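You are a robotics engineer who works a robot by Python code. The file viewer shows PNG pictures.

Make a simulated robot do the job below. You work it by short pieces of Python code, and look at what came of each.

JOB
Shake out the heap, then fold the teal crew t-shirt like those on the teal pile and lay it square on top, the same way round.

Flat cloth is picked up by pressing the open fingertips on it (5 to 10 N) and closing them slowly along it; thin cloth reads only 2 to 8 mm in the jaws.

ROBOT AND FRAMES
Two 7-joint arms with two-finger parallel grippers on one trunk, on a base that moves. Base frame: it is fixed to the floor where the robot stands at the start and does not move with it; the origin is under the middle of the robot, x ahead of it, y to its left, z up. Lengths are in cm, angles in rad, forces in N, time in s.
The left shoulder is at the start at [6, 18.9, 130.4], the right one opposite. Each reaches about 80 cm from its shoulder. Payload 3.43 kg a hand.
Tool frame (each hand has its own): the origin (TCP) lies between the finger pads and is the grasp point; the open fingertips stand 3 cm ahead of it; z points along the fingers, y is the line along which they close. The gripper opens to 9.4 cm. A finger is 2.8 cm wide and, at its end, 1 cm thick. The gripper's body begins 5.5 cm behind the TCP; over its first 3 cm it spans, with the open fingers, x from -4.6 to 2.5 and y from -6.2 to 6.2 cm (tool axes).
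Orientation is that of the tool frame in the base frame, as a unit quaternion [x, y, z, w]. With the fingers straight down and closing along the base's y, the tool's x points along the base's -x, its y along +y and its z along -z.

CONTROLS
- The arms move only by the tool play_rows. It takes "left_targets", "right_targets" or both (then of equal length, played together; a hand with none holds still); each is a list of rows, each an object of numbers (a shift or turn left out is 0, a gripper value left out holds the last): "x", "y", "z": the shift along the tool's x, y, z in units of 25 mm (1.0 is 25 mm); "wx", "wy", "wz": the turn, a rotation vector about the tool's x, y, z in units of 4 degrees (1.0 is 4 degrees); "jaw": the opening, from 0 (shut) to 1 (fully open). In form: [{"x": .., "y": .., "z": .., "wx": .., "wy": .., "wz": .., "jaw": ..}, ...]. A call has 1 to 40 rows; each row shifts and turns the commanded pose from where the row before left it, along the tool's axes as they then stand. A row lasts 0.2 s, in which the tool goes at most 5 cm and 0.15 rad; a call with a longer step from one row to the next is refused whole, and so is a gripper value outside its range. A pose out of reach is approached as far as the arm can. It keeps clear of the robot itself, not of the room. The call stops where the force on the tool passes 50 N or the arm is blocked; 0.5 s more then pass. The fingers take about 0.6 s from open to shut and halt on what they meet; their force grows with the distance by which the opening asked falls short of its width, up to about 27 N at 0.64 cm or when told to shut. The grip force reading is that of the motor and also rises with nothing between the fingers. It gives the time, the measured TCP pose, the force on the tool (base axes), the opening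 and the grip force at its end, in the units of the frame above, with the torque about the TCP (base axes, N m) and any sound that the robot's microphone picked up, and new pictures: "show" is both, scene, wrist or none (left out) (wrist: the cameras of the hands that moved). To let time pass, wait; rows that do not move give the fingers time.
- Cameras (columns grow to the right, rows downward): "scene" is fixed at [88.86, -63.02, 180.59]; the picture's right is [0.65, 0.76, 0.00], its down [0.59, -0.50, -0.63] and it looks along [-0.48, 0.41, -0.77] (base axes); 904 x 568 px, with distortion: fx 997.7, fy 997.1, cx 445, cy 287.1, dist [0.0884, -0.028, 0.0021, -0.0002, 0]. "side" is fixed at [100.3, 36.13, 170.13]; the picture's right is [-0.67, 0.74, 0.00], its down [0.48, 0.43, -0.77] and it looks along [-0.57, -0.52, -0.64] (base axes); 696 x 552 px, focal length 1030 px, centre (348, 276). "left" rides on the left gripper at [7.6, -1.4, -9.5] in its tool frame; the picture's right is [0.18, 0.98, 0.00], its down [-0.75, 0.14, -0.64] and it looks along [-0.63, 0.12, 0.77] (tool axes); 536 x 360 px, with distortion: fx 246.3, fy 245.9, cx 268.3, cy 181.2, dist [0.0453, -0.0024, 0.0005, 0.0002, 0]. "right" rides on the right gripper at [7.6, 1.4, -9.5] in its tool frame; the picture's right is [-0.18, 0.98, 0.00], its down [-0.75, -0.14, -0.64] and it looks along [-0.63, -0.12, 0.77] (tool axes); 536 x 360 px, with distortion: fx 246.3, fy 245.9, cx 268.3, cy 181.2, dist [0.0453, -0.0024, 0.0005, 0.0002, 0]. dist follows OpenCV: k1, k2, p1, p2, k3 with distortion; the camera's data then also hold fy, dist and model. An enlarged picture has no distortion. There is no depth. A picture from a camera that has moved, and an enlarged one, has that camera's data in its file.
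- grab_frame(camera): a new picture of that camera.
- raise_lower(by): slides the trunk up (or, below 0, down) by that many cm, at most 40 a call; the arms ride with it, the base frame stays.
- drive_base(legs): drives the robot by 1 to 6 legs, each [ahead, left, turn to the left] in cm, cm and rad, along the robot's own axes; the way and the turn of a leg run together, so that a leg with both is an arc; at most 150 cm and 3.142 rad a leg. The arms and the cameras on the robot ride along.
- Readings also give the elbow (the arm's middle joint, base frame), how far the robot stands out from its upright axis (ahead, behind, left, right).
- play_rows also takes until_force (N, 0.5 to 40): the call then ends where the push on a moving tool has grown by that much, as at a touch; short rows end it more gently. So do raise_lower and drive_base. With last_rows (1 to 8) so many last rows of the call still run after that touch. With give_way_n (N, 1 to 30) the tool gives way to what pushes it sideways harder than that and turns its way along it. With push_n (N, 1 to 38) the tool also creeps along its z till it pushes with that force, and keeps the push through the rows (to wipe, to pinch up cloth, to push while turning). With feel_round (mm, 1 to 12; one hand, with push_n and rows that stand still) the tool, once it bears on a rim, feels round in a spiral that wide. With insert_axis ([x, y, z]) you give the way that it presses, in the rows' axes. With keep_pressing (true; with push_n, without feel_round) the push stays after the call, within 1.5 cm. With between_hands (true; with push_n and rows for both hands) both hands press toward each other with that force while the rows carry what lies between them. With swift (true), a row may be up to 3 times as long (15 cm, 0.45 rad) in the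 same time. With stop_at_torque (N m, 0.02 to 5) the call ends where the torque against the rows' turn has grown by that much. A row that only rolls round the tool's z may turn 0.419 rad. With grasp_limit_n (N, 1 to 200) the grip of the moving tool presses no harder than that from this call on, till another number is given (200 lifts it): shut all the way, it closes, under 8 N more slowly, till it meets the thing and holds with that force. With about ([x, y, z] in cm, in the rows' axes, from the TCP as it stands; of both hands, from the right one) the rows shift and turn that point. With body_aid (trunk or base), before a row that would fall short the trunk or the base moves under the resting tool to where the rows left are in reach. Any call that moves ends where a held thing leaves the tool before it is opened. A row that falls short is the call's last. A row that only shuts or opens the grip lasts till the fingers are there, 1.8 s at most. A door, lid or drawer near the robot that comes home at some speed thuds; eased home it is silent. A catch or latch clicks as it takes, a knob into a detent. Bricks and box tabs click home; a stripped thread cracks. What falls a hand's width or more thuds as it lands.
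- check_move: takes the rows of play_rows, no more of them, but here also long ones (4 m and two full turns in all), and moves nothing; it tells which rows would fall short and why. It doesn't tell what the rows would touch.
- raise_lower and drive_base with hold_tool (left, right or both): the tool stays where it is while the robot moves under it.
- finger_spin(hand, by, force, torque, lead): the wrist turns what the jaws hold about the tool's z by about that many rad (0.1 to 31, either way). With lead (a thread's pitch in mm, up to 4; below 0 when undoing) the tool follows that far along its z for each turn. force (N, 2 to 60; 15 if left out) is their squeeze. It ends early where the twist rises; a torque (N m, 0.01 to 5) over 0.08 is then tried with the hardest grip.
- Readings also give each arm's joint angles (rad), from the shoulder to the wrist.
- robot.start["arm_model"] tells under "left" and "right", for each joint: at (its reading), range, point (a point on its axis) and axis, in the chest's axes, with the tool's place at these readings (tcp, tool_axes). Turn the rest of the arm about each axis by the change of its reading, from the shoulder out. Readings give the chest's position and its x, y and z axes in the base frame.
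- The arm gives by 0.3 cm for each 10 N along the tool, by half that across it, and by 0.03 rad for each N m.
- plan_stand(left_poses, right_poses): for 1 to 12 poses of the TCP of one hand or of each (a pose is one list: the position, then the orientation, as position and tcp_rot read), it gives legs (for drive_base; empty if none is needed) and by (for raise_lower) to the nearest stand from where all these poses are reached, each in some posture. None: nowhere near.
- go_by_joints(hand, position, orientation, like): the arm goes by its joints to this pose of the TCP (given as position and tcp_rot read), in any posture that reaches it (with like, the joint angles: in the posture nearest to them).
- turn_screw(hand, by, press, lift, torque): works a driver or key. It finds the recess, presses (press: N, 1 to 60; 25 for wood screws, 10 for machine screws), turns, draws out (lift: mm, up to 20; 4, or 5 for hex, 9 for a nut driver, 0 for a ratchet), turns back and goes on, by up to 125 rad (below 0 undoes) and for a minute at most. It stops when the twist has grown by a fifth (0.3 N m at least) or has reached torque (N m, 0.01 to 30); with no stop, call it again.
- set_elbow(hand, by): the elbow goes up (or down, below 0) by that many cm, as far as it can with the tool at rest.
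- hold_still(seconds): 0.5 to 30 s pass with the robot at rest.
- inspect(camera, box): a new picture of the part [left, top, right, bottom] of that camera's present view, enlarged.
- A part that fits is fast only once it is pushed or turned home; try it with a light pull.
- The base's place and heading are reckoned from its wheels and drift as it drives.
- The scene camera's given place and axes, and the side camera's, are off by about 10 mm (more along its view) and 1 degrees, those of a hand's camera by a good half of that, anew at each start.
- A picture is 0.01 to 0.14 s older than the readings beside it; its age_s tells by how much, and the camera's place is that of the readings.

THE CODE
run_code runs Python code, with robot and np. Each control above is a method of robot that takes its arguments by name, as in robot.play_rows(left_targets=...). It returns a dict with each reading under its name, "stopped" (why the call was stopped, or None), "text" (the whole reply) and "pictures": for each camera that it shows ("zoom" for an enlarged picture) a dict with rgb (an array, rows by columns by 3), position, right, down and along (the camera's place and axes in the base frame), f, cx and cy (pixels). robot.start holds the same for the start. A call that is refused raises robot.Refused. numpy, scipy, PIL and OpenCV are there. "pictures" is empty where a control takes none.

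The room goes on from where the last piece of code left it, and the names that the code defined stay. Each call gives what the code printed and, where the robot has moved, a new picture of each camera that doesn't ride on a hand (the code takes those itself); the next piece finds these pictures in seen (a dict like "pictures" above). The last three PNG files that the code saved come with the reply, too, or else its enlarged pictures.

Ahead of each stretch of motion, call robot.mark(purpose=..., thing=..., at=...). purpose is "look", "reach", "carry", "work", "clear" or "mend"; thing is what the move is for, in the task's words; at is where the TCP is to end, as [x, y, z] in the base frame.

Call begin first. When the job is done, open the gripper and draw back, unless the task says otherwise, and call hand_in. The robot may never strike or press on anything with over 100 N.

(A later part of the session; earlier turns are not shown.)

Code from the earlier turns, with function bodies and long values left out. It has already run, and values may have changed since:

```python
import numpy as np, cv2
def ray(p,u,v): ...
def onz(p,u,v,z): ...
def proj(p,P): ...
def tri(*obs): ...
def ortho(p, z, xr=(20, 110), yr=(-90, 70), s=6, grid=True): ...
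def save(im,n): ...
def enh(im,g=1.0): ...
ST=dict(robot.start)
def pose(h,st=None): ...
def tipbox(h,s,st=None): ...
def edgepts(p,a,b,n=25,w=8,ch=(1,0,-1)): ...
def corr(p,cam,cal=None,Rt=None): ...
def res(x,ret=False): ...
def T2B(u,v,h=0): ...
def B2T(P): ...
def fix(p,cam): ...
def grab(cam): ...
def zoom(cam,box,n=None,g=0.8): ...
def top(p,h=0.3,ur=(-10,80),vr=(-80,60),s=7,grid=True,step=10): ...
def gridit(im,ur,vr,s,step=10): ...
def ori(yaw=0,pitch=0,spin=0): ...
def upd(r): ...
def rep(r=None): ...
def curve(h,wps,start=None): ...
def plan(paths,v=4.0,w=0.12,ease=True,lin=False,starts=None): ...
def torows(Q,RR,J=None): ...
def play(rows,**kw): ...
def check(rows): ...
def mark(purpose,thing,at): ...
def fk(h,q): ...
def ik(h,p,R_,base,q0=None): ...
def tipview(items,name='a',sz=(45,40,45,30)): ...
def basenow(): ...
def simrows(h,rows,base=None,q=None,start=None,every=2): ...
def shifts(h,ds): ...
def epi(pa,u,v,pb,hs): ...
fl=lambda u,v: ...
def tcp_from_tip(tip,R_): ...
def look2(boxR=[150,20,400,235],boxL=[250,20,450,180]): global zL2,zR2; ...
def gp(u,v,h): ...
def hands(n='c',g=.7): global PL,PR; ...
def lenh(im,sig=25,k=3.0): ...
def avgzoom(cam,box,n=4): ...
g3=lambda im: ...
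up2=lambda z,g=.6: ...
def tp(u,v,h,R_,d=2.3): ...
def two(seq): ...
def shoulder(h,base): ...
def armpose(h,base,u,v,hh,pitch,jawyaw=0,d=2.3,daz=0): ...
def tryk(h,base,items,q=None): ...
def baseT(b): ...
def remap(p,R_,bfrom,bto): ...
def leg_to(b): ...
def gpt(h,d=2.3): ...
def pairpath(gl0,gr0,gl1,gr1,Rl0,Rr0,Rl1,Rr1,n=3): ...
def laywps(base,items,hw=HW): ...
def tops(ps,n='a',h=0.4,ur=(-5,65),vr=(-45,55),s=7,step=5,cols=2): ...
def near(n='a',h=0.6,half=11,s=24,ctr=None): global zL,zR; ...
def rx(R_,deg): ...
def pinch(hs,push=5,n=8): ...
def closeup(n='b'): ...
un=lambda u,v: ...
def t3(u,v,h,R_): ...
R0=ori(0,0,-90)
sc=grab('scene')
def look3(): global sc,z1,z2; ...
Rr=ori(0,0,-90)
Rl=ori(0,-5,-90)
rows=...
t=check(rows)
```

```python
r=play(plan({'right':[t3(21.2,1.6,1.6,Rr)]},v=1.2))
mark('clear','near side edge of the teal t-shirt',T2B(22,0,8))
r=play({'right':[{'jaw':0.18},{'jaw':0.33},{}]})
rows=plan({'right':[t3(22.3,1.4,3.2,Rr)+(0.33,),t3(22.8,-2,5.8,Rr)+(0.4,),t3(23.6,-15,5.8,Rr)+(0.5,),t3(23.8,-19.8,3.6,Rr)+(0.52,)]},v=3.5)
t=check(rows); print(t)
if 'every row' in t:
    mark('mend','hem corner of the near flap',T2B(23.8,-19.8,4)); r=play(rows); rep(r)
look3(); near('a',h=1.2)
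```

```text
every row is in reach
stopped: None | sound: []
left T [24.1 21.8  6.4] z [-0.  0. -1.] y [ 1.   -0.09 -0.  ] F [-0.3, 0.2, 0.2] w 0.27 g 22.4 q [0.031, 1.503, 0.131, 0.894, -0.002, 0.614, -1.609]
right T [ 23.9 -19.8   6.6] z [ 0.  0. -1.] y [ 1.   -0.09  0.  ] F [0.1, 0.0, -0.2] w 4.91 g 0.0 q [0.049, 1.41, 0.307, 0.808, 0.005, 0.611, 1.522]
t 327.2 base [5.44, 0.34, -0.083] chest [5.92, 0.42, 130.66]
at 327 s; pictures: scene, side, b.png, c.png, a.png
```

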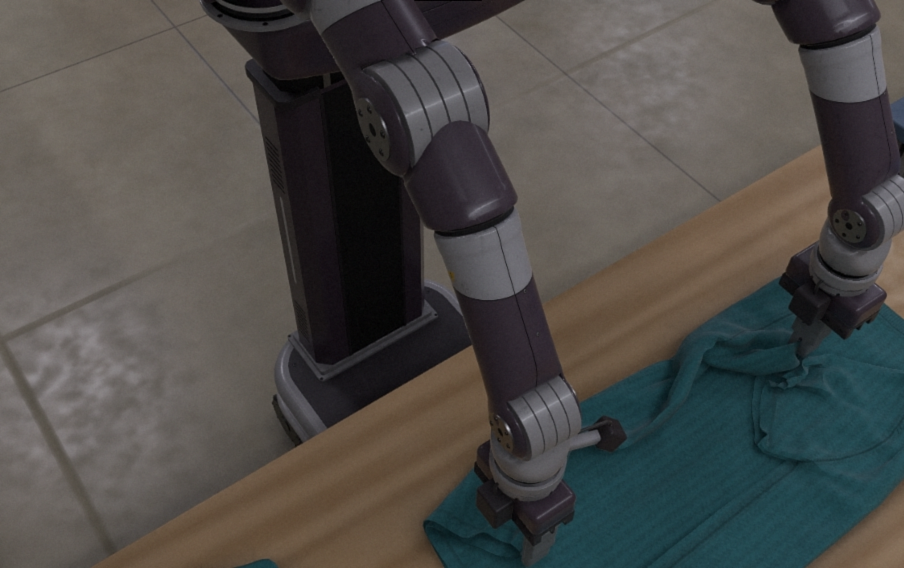

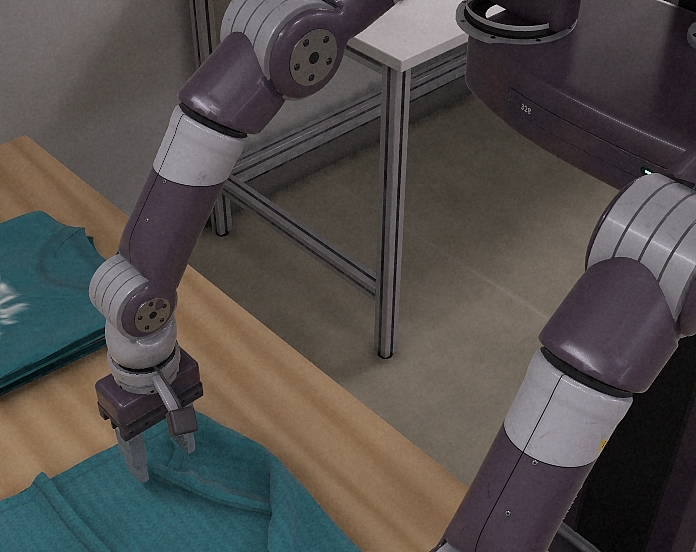

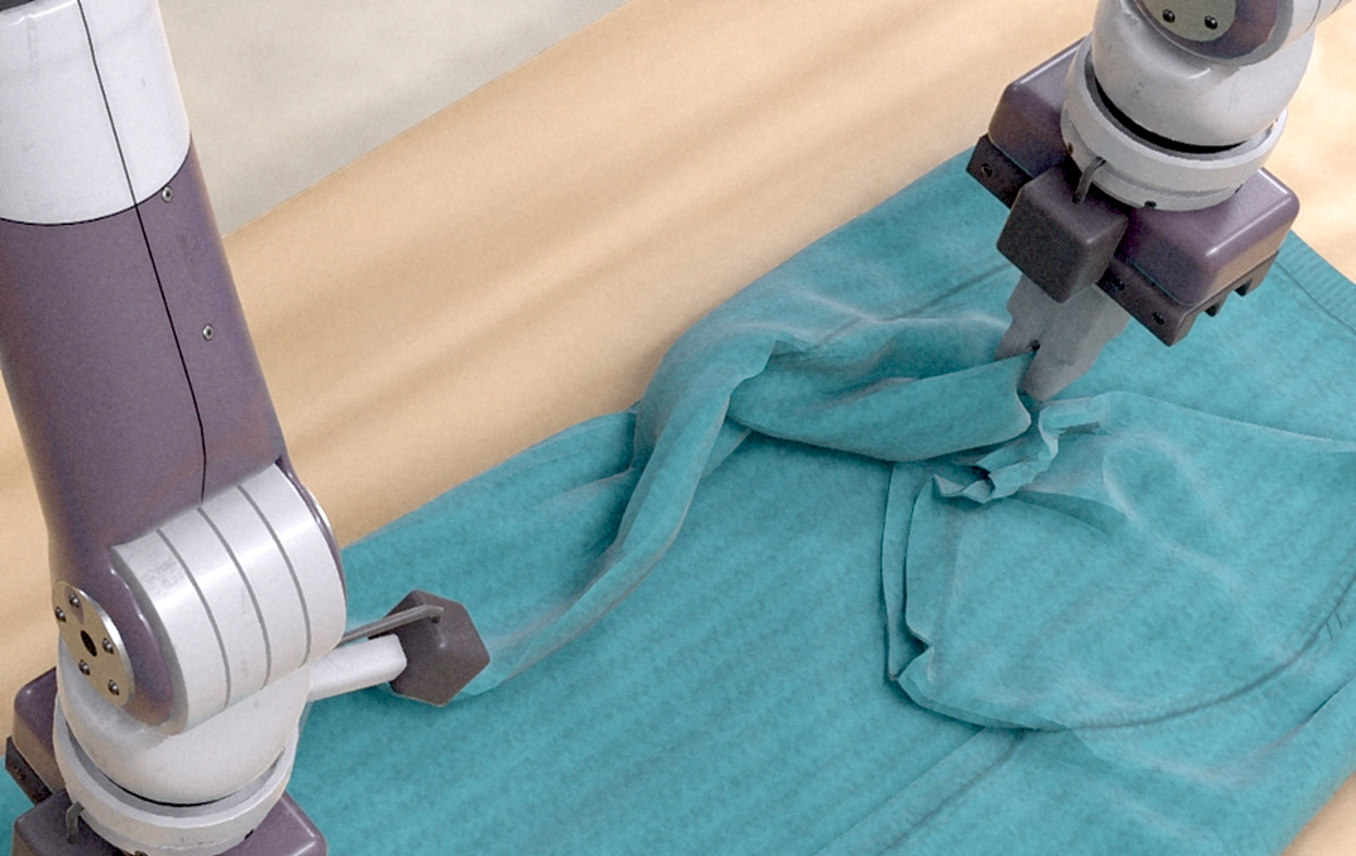

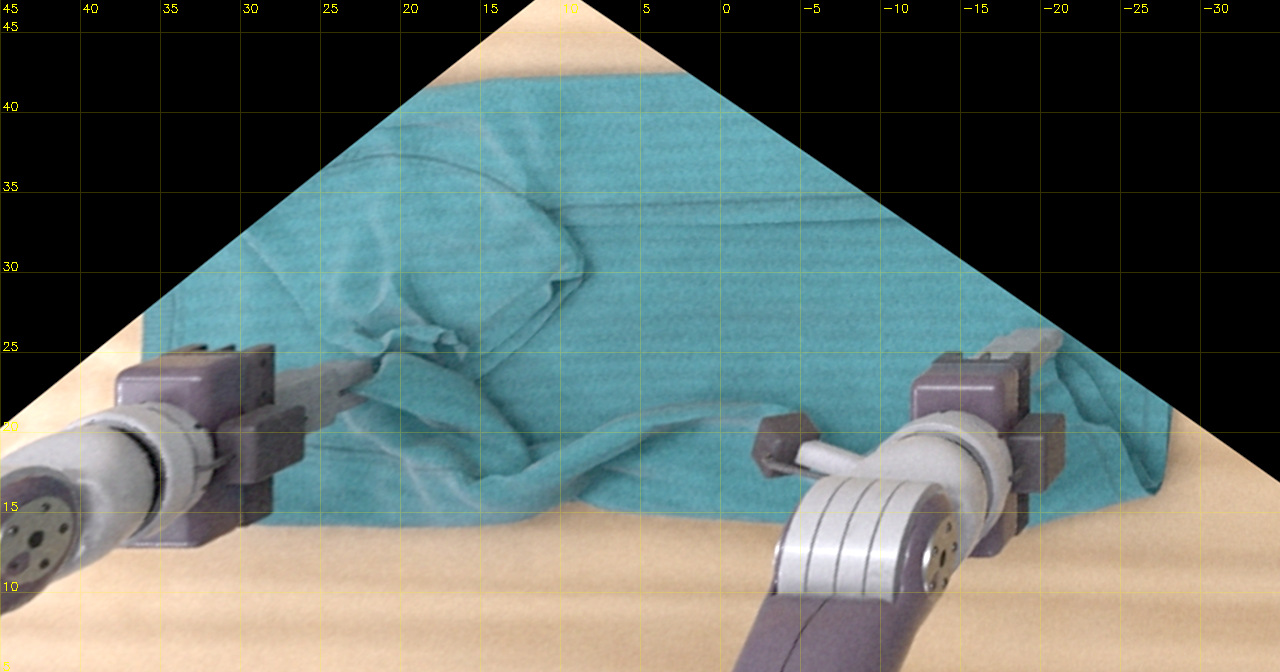

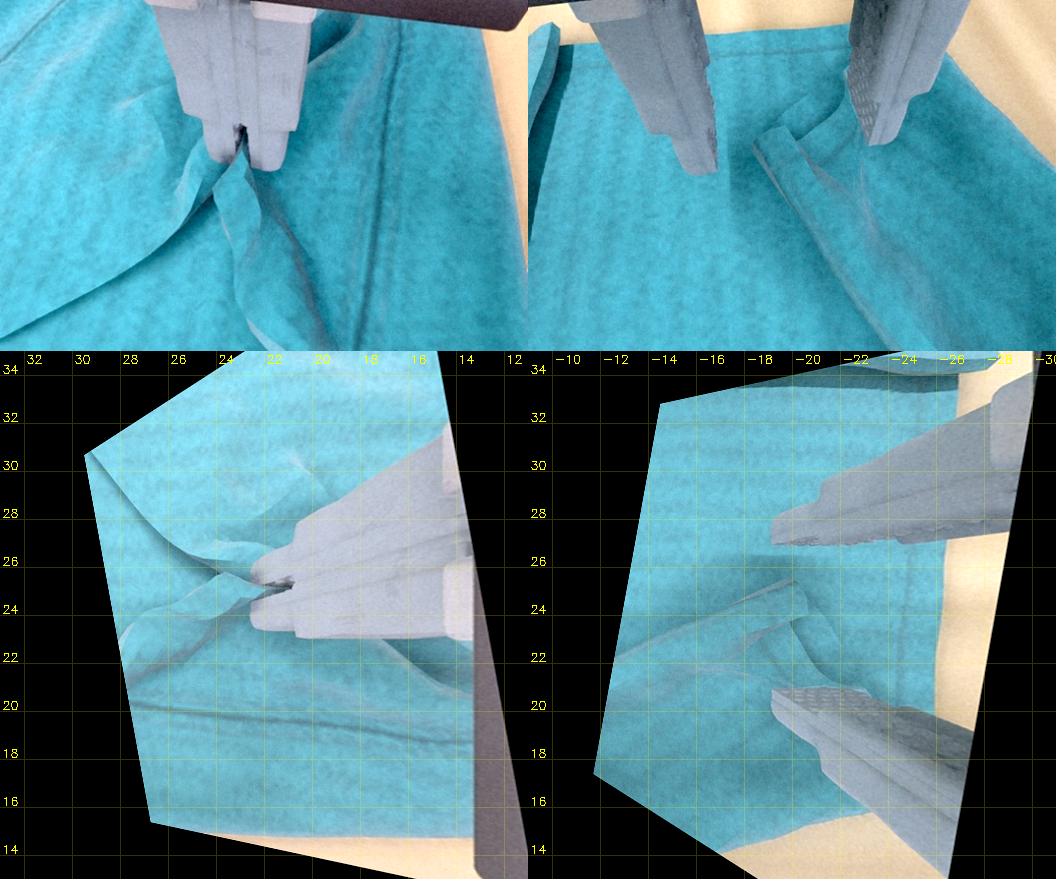

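```python
r=play(plan({'right':[t3(24.0,-18.9,0.8,Rr)+(0.5,)]},v=1.5)); rep(r)
r=play({'right':[{'jaw':j} for j in (0.35,0.18,0.0)]}); rep(r)
if ST['right_gripper_width']>0.12:
    rows=plan({'right':[t3(23.6,-20.5,2.6,Rr),t3(21.8,-24.8,2.8,Rr)]},v=1.6)
    t=check(rows); print(t)
    if 'every row' in t:
        mark('mend','hem corner of the near flap',T2B(21.8,-24.8,5.8)); r=play(rows); rep(r)
look3(); hands('a')
```

```text
stopped: None | sound: []
left T [24.  21.8  6.4] z [-0.  0. -1.] y [ 1.   -0.09 -0.  ] F [-0.3, 0.2, 0.2] w 0.27 g 22.6 q [0.031, 1.503, 0.131, 0.894, -0.002, 0.614, -1.609]
right T [ 24.  -18.9   3.8] z [ 0. -0. -1.] y [ 1.   -0.09  0.  ] F [-0.1, -0.1, 1.0] w 4.6 g 0.0 q [0.028, 1.536, 0.26, 0.712, 0.0, 0.628, 1.55]
t 328.7 base [5.44, 0.34, -0.083] chest [5.9, 0.43, 130.66]
stopped: None | sound: []
left T [24.1 21.8  6.4] z [-0.  0. -1.] y [ 1.   -0.09 -0.  ] F [-0.3, 0.3, 0.2] w 0.27 g 22.1 q [0.031, 1.503, 0.131, 0.894, -0.002, 0.614, -1.609]
right T [ 24.  -18.9   3.8] z [ 0.  0. -1.] y [ 1.   -0.09  0.  ] F [-0.3, 0.0, 0.5] w 0.31 g 24.9 q [0.028, 1.538, 0.258, 0.71, 0.002, 0.634, 1.55]
t 331.0 base [5.44, 0.34, -0.083] chest [5.92, 0.42, 130.66]
every row is in reach
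stopped: None | sound: []
left T [24.1 21.8  6.4] z [-0.  0. -1.] y [ 1.   -0.09 -0.  ] F [-0.3, 0.3, 0.1] w 0.27 g 21.7 q [0.031, 1.503, 0.131, 0.894, -0.002, 0.614, -1.609]
right T [ 21.8 -24.9   5.7] z [ 0.  0. -1.] y [ 1.   -0.09  0.  ] F [0.0, 0.5, -0.3] w 0.31 g 25.1 q [0.155, 1.37, 0.361, 0.866, 0.003, 0.539, 1.421]
t 332.6 base [5.44, 0.35, -0.083] chest [5.91, 0.39, 130.66]
at 333 s; pictures: scene, side, b.png, c.png, a.png
```

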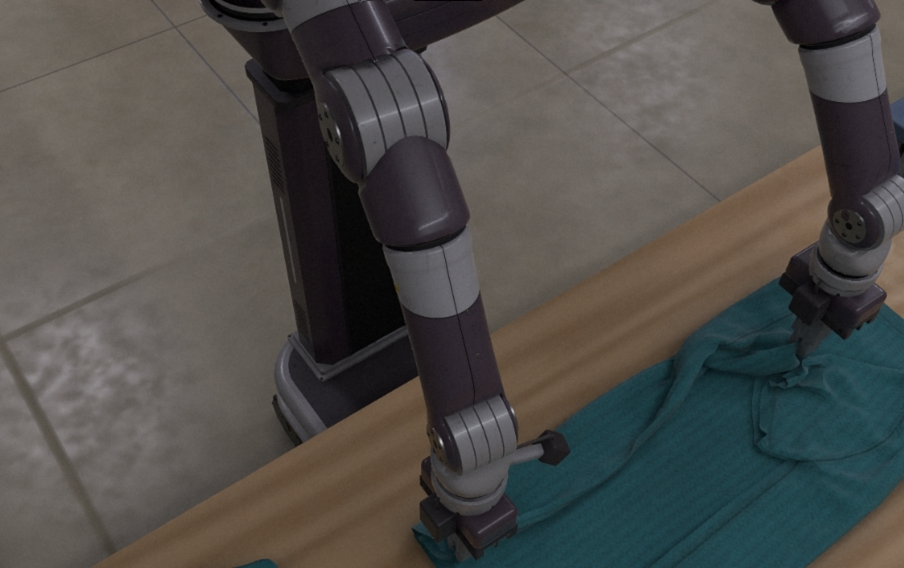

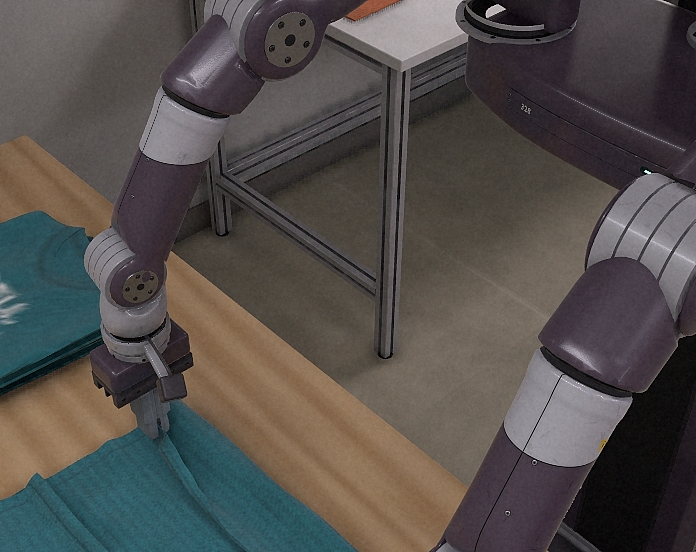

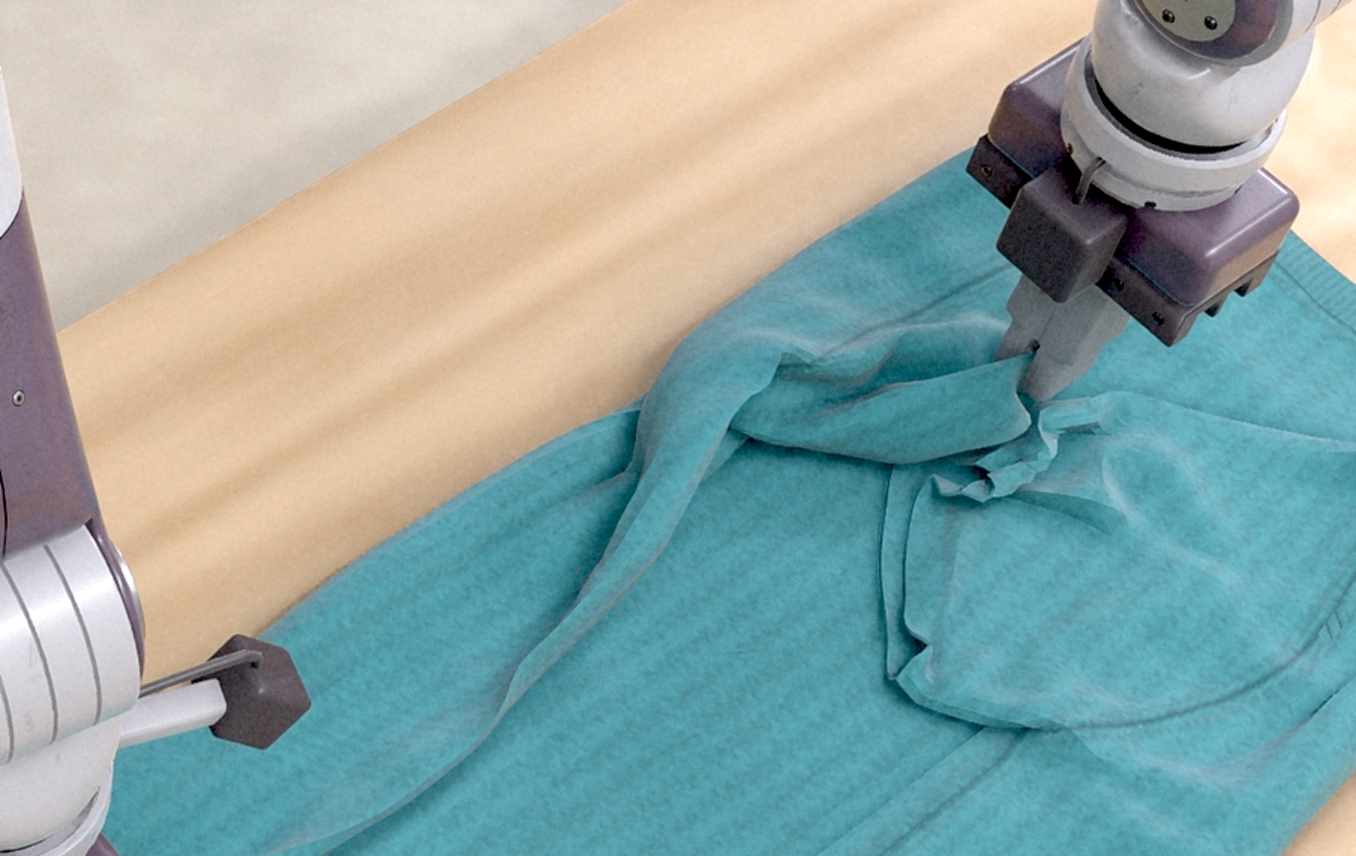

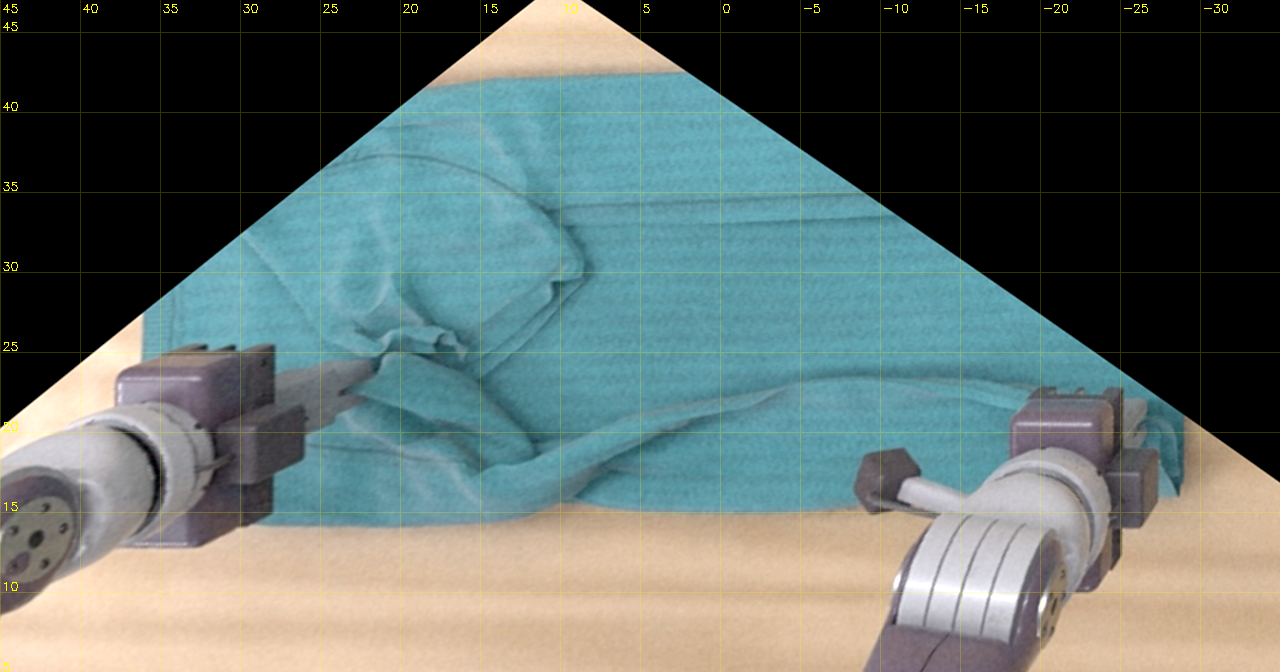

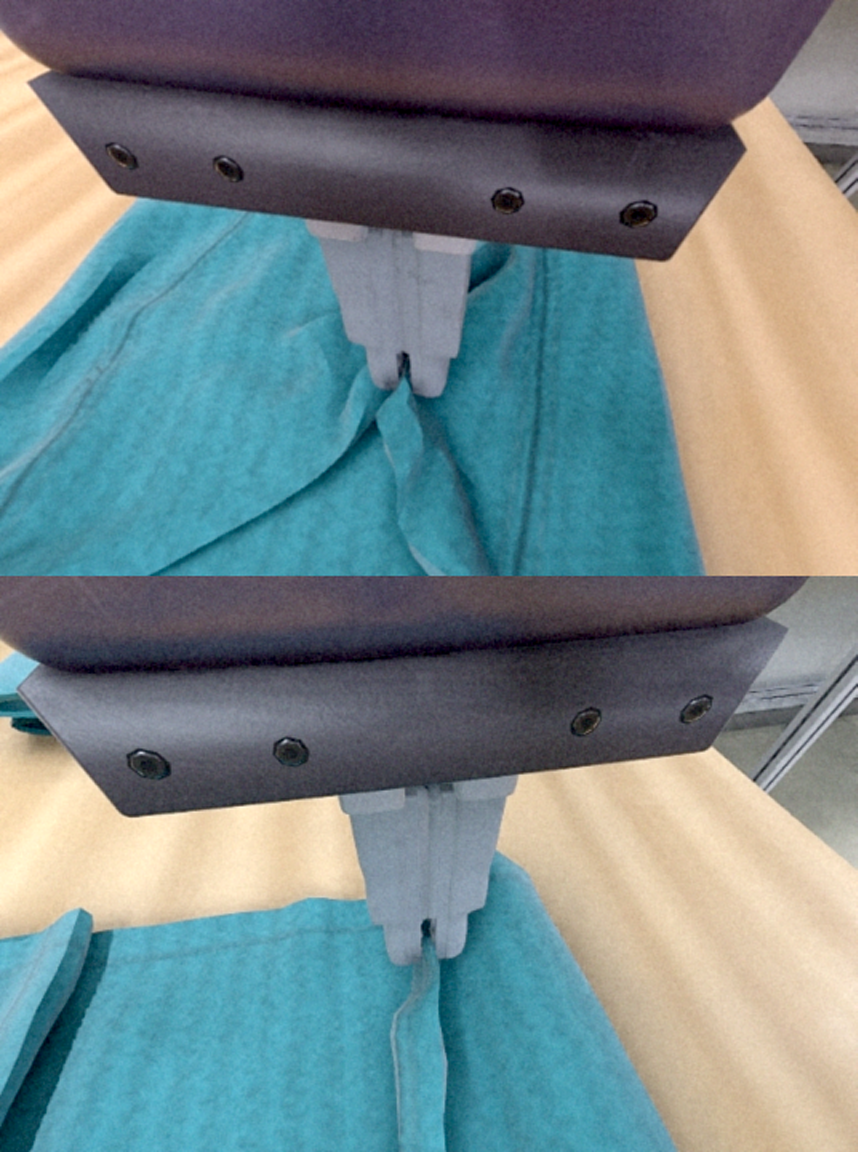

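```python
r=play(plan({'left':[t3(24.6,21.8,2.3,R0)]},v=1.2))
mark('clear','near sleeve of the teal t-shirt',T2B(24,20,9))
r=play({'left':[{'jaw':0.18},{'jaw':0.33},{}]})
rows=plan({'left':[t3(25.2,21.6,4.0,R0)+(0.33,),t3(23.8,19,6.3,R0)+(0.42,),t3(21.0,14.0,5.6,R0)+(0.55,)]},v=2.8)
t=check(rows); print(t)
if 'every row' in t:
    mark('mend','armpit of the near flap',T2B(21,14,4)); r=play(rows); rep(r)
z1=zoom('left',[90,0,400,210]); z2=zoom('scene',[650,290,850,430])
save(cv2.resize(enh(z1['rgb'][::-1,::-1],.7),None,fx=2,fy=2,interpolation=cv2.INTER_CUBIC),'a'); save(cv2.resize(enh(z2['rgb'],.6),None,fx=1.3,fy=1.3,interpolation=cv2.INTER_CUBIC),'b')
ur=(11,31);vr=(2,28)
save(np.hstack([gridit(enh(top(z,2.0,ur,vr,26,False),.7),ur,vr,26,2) for z in (z1,z2)]),'c')
```

```text
every row is in reach
stopped: None | sound: []
left T [21.  14.   8.7] z [-0.   -0.01 -1.  ] y [ 1.   -0.09 -0.  ] F [-0.2, -0.2, 0.0] w 4.99 g 0.1 q [-0.129, 1.309, 0.239, 1.107, 0.014, 0.487, -1.456]
right T [ 21.8 -24.9   5.7] z [ 0. -0. -1.] y [ 1.   -0.09  0.  ] F [0.0, 0.4, -0.3] w 0.31 g 24.2 q [0.155, 1.372, 0.361, 0.864, 0.002, 0.541, 1.422]
t 337.2 base [5.44, 0.35, -0.083] chest [5.9, 0.37, 130.65]
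at 337 s; pictures: scene, side, a.png, b.png, c.png
```

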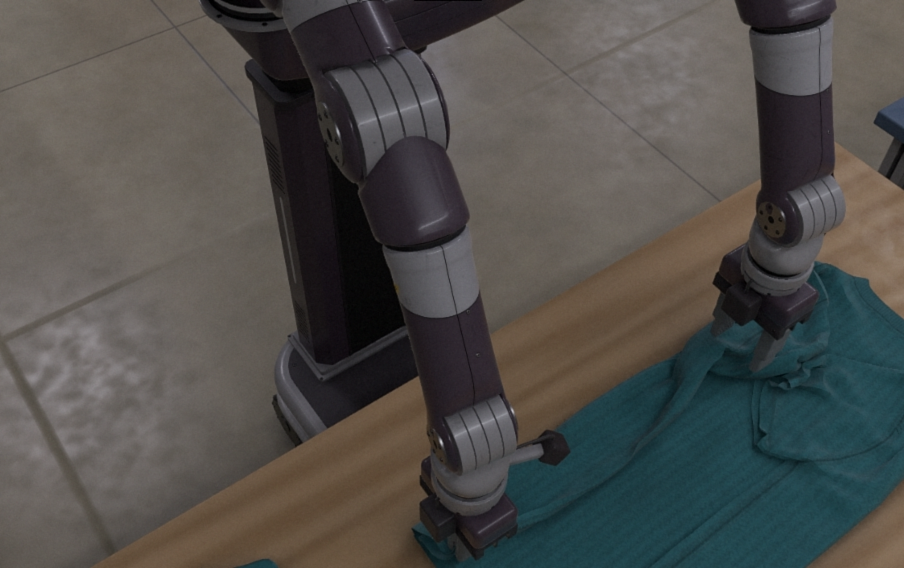

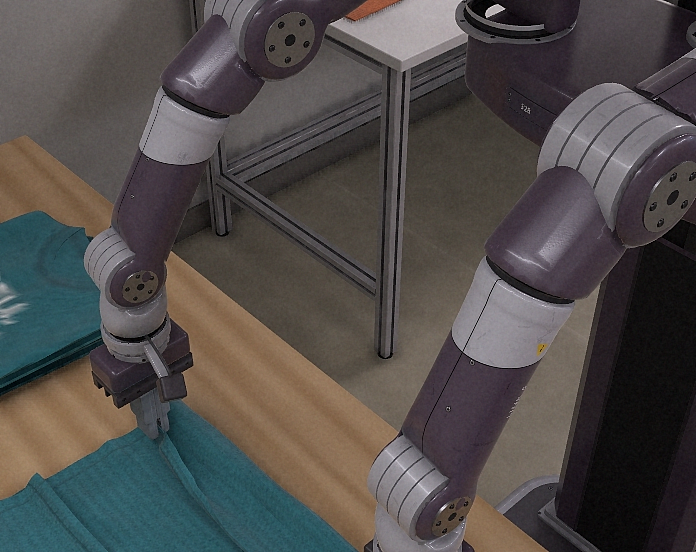

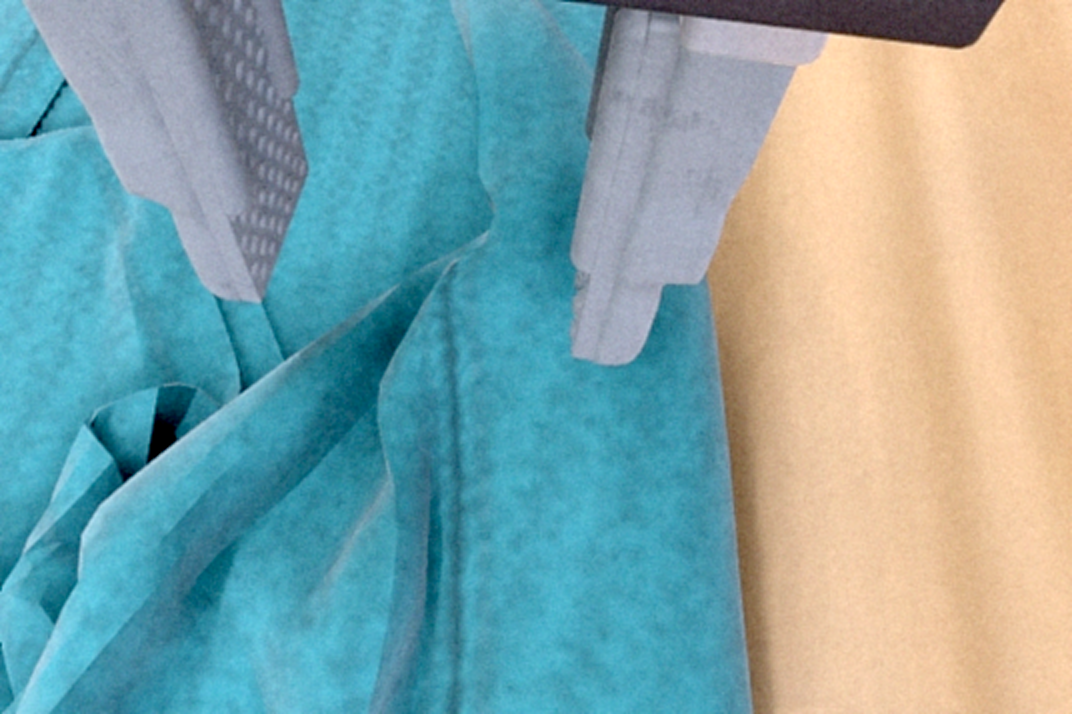

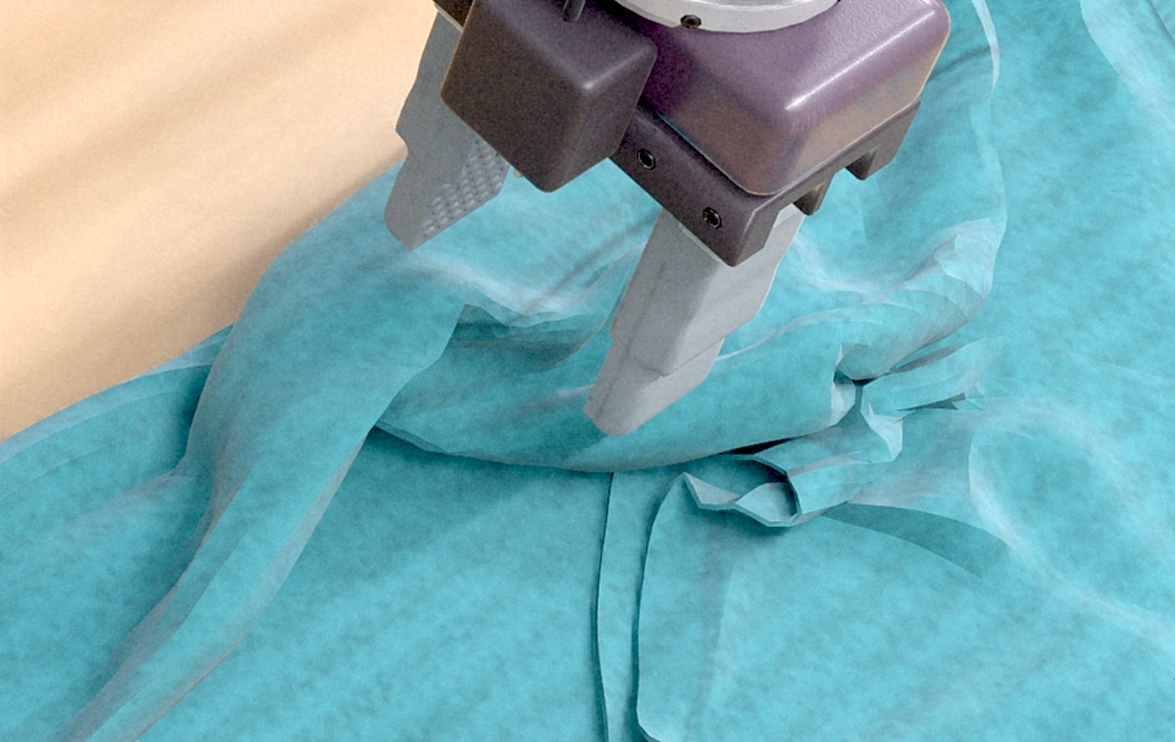

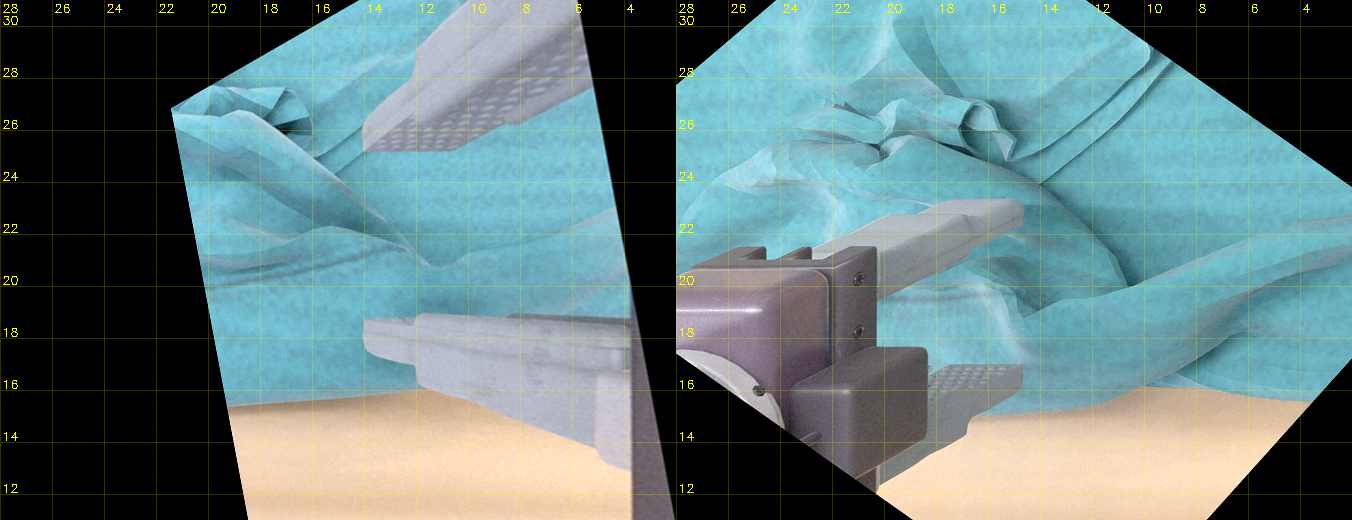

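```python
Ra=ori(0,0,-112)
rows=plan({'left':[t3(22.3,13.2,4.0,Ra)+(0.47,),t3(22.3,13.2,1.15,Ra)+(0.47,)]},v=1.8)
t=check(rows); print(t)
if 'every row' in t:
    r=play(rows); rep(r)
    sh=shifts('left',[(.35,-.12,0)]*3)
    for s_,j in zip(sh,(0.31,0.15,0.0)): s_['jaw']=j
    r=play({'left':sh+[{'jaw':0.0}]}); rep(r)
    if ST['left_gripper_width']>0.12:
        rows=plan({'left':[t3(25.6,12.5,2.1,Ra)]},v=1.2)
        t=check(rows); print(t)
        if 'every row' in t: r=play(rows); rep(r)
look3()
```

```text
every row is in reach
stopped: None | sound: []
left T [22.3 13.2  4.2] z [ 0.    0.01 -1.  ] y [ 0.89 -0.46 -0.  ] F [-0.2, -0.3, 1.5] w 4.41 g 0.5 q [-0.148, 1.522, 0.169, 0.892, -0.012, 0.553, -1.805]
right T [ 21.7 -24.9   5.7] z [ 0. -0. -1.] y [ 1.   -0.09  0.  ] F [-0.2, 0.6, -0.1] w 0.31 g 24.8 q [0.155, 1.372, 0.361, 0.864, 0.002, 0.541, 1.422]
t 339.1 base [5.44, 0.34, -0.083] chest [5.88, 0.37, 130.65]
stopped: None | sound: []
left T [23.4 12.8  4.2] z [-0.  0. -1.] y [ 0.89 -0.46 -0.  ] F [-0.6, 0.2, 1.0] w 0.23 g 26.7 q [-0.152, 1.578, 0.127, 0.82, -0.007, 0.614, -1.808]
right T [ 21.8 -24.9   5.7] z [ 0. -0. -1.] y [ 1.   -0.09  0.  ] F [0.0, 0.5, -0.2] w 0.31 g 25.0 q [0.155, 1.372, 0.36, 0.864, 0.002, 0.541, 1.422]
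t 340.3 base [5.44, 0.35, -0.083] chest [5.89, 0.38, 130.65]
every row is in reach
stopped: None | sound: []
left T [25.7 12.5  5.1] z [-0.  0. -1.] y [ 0.89 -0.46 -0.  ] F [-0.5, 0.1, 0.1] w 0.23 g 27.4 q [-0.15, 1.67, 0.04, 0.686, -0.005, 0.742, -1.81]
right T [ 21.8 -24.9   5.7] z [ 0. -0. -1.] y [ 1.   -0.09  0.  ] F [-0.1, 0.3, 0.0] w 0.31 g 24.9 q [0.155, 1.37, 0.361, 0.866, 0.002, 0.541, 1.422]
t 341.4 base [5.44, 0.34, -0.083] chest [5.92, 0.37, 130.65]
at 342 s; pictures: scene, side, a.png, b.png, c.png
```

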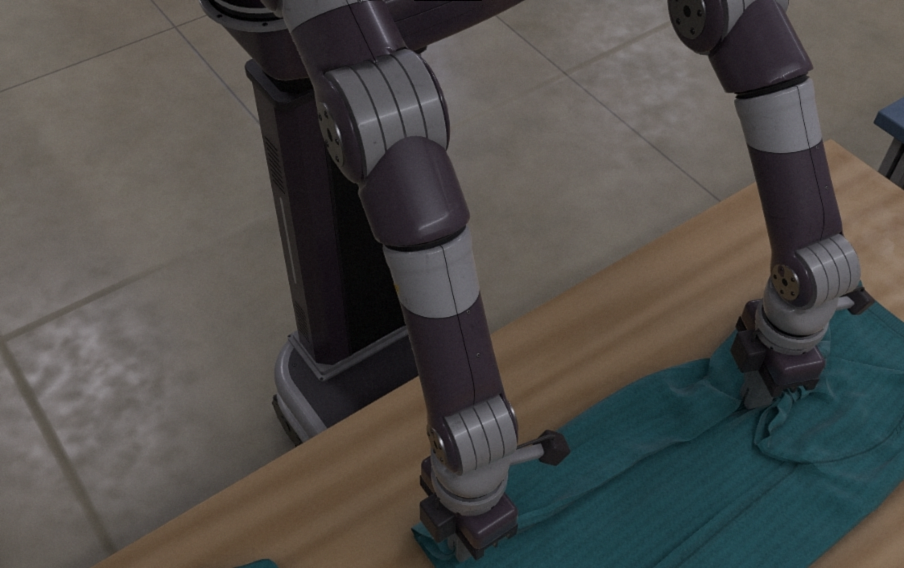

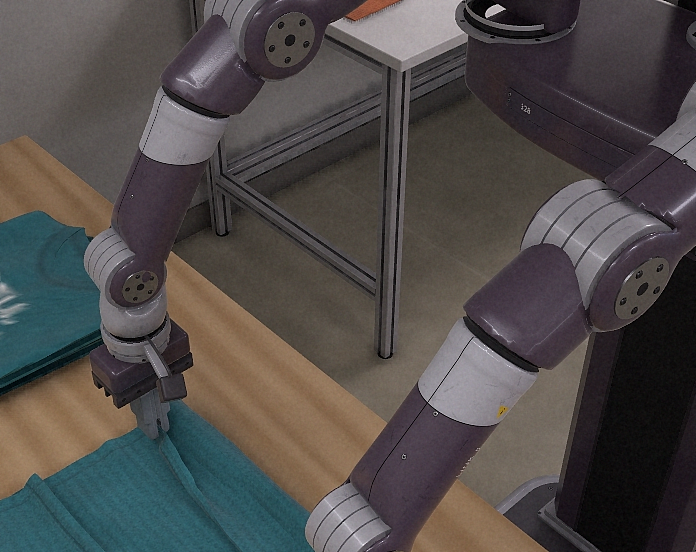

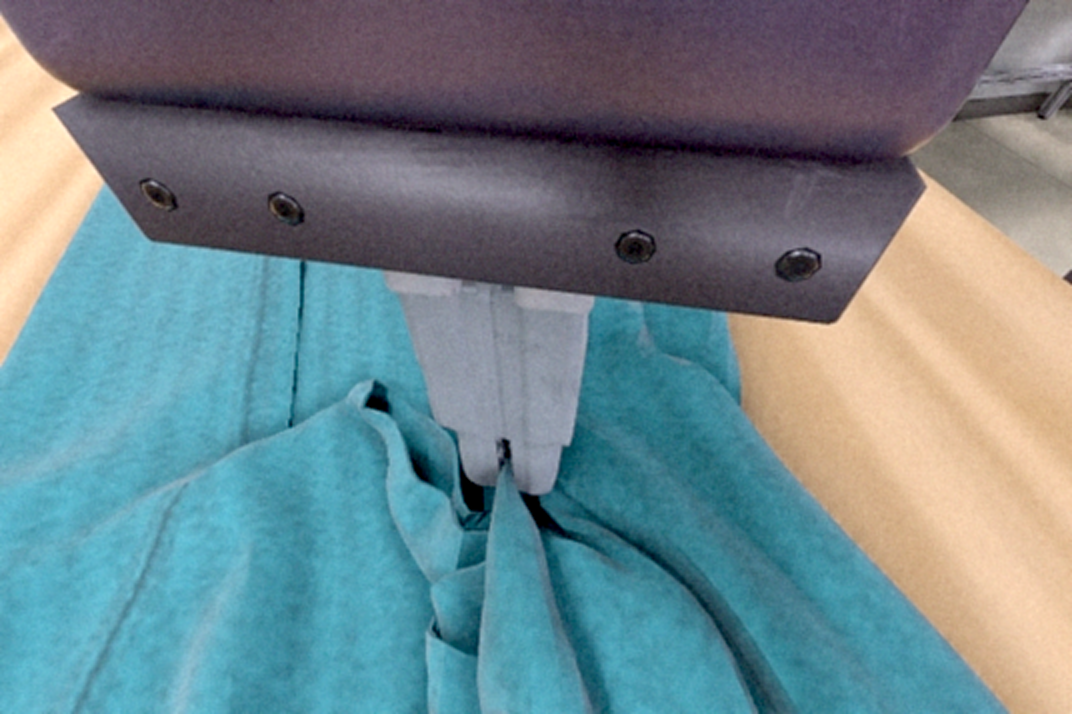

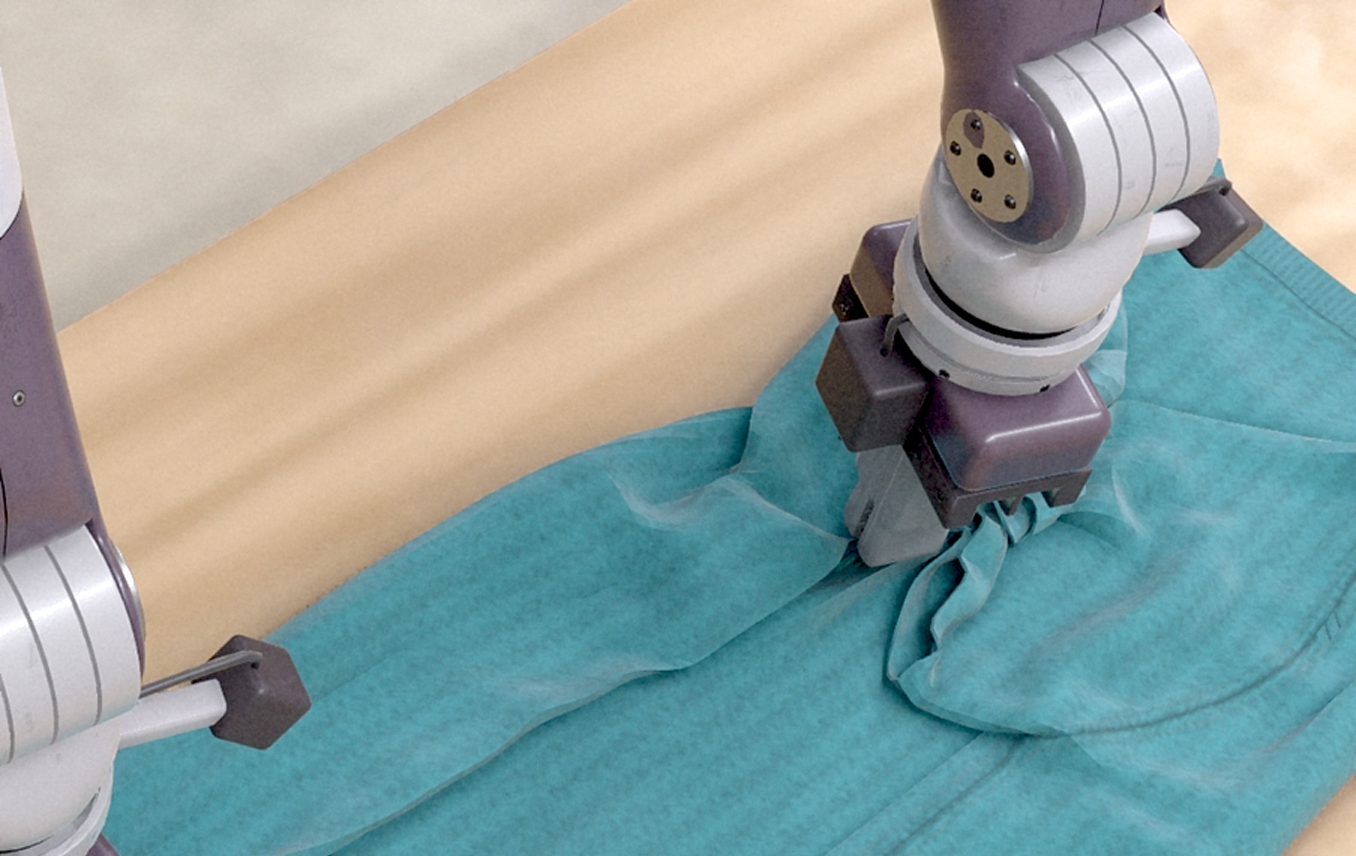

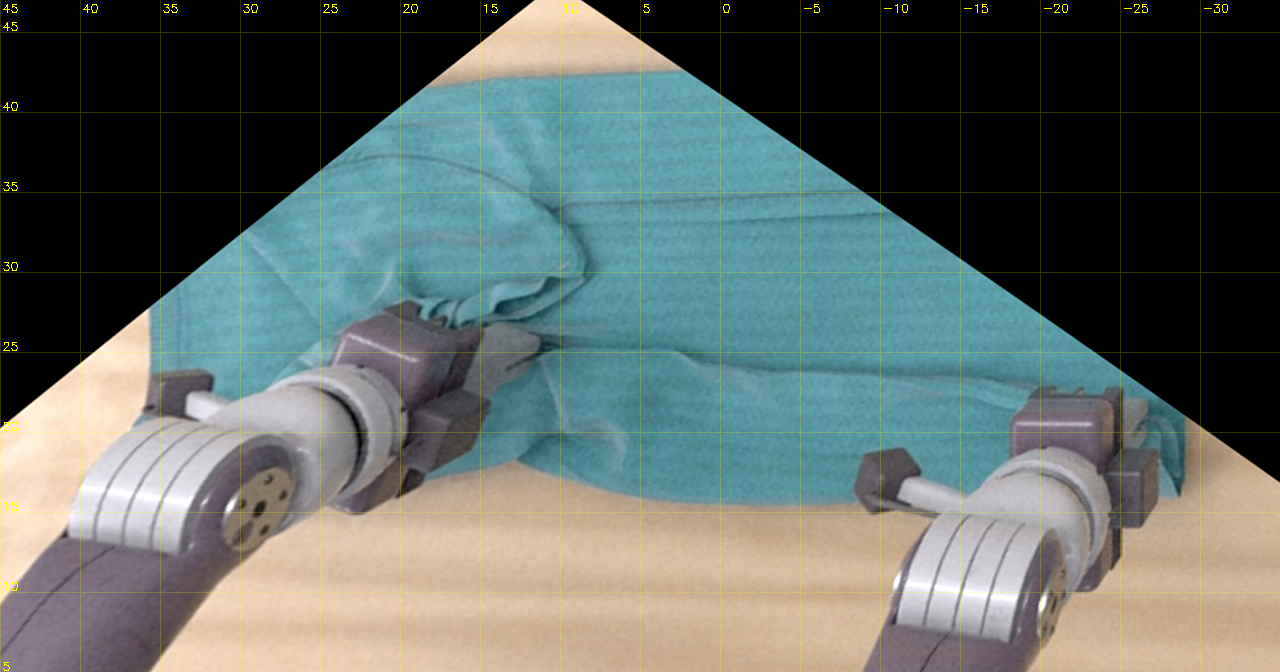

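```python
Rl1=ori(0,-3,-102);Rl2=ori(0,-8,-92)
rows=plan({'left':[t3(21,12.4,6.2,Ra),t3(14.8,12.2,9.2,Rl1),t3(8.3,12.0,6.6,Rl2),t3(4.8,11.8,2.6,Rl2)],'right':[t3(19,-24.9,5.3,Rr),t3(14.9,-24.9,6.9,Rr),t3(10.6,-24.9,5.0,Rr),t3(8.0,-24.9,2.4,ori(0,-3,-90))]},v=2.6)
t=check(rows); print(t)
if 'every row' in t:
    mark('mend','near side of the teal t-shirt',T2B(5.2,11.8,5.6)); r=play(rows); rep(r)
def look4():
    global z1,z2,sc
    sc=grab('scene'); hands('a')
    z2=zoom('scene',[580,190,904,480]); save(cv2.resize(enh(z2['rgb'],.6),None,fx=1.5,fy=1.5,interpolation=cv2.INTER_CUBIC),'b')
    ur=(-3,47);vr=(-35,45)
    save(gridit(enh(top(sc,.8,ur,vr,16,False),.7),ur,vr,16,5),'c')
look4()
```

```text
every row is in reach
stopped: None | sound: []
left T [ 5.2 11.8  5.5] z [-0.14  0.01 -0.99] y [ 0.98 -0.13 -0.14] F [0.0, 0.0, 0.0] w 0.23 g 26.9 q [-0.241, 1.175, 0.428, 1.51, 0.213, 0.162, -1.587]
right T [  8.1 -25.    5.4] z [-0.05  0.01 -1.  ] y [ 0.99 -0.09 -0.05] F [0.4, 0.3, -0.2] w 0.31 g 24.8 q [0.209, 1.052, 0.689, 1.286, -0.044, 0.162, 1.412]
t 344.4 base [5.45, 0.34, -0.083] chest [5.84, 0.34, 130.82]
at 344 s; pictures: scene, side, a.png, b.png, c.png
```

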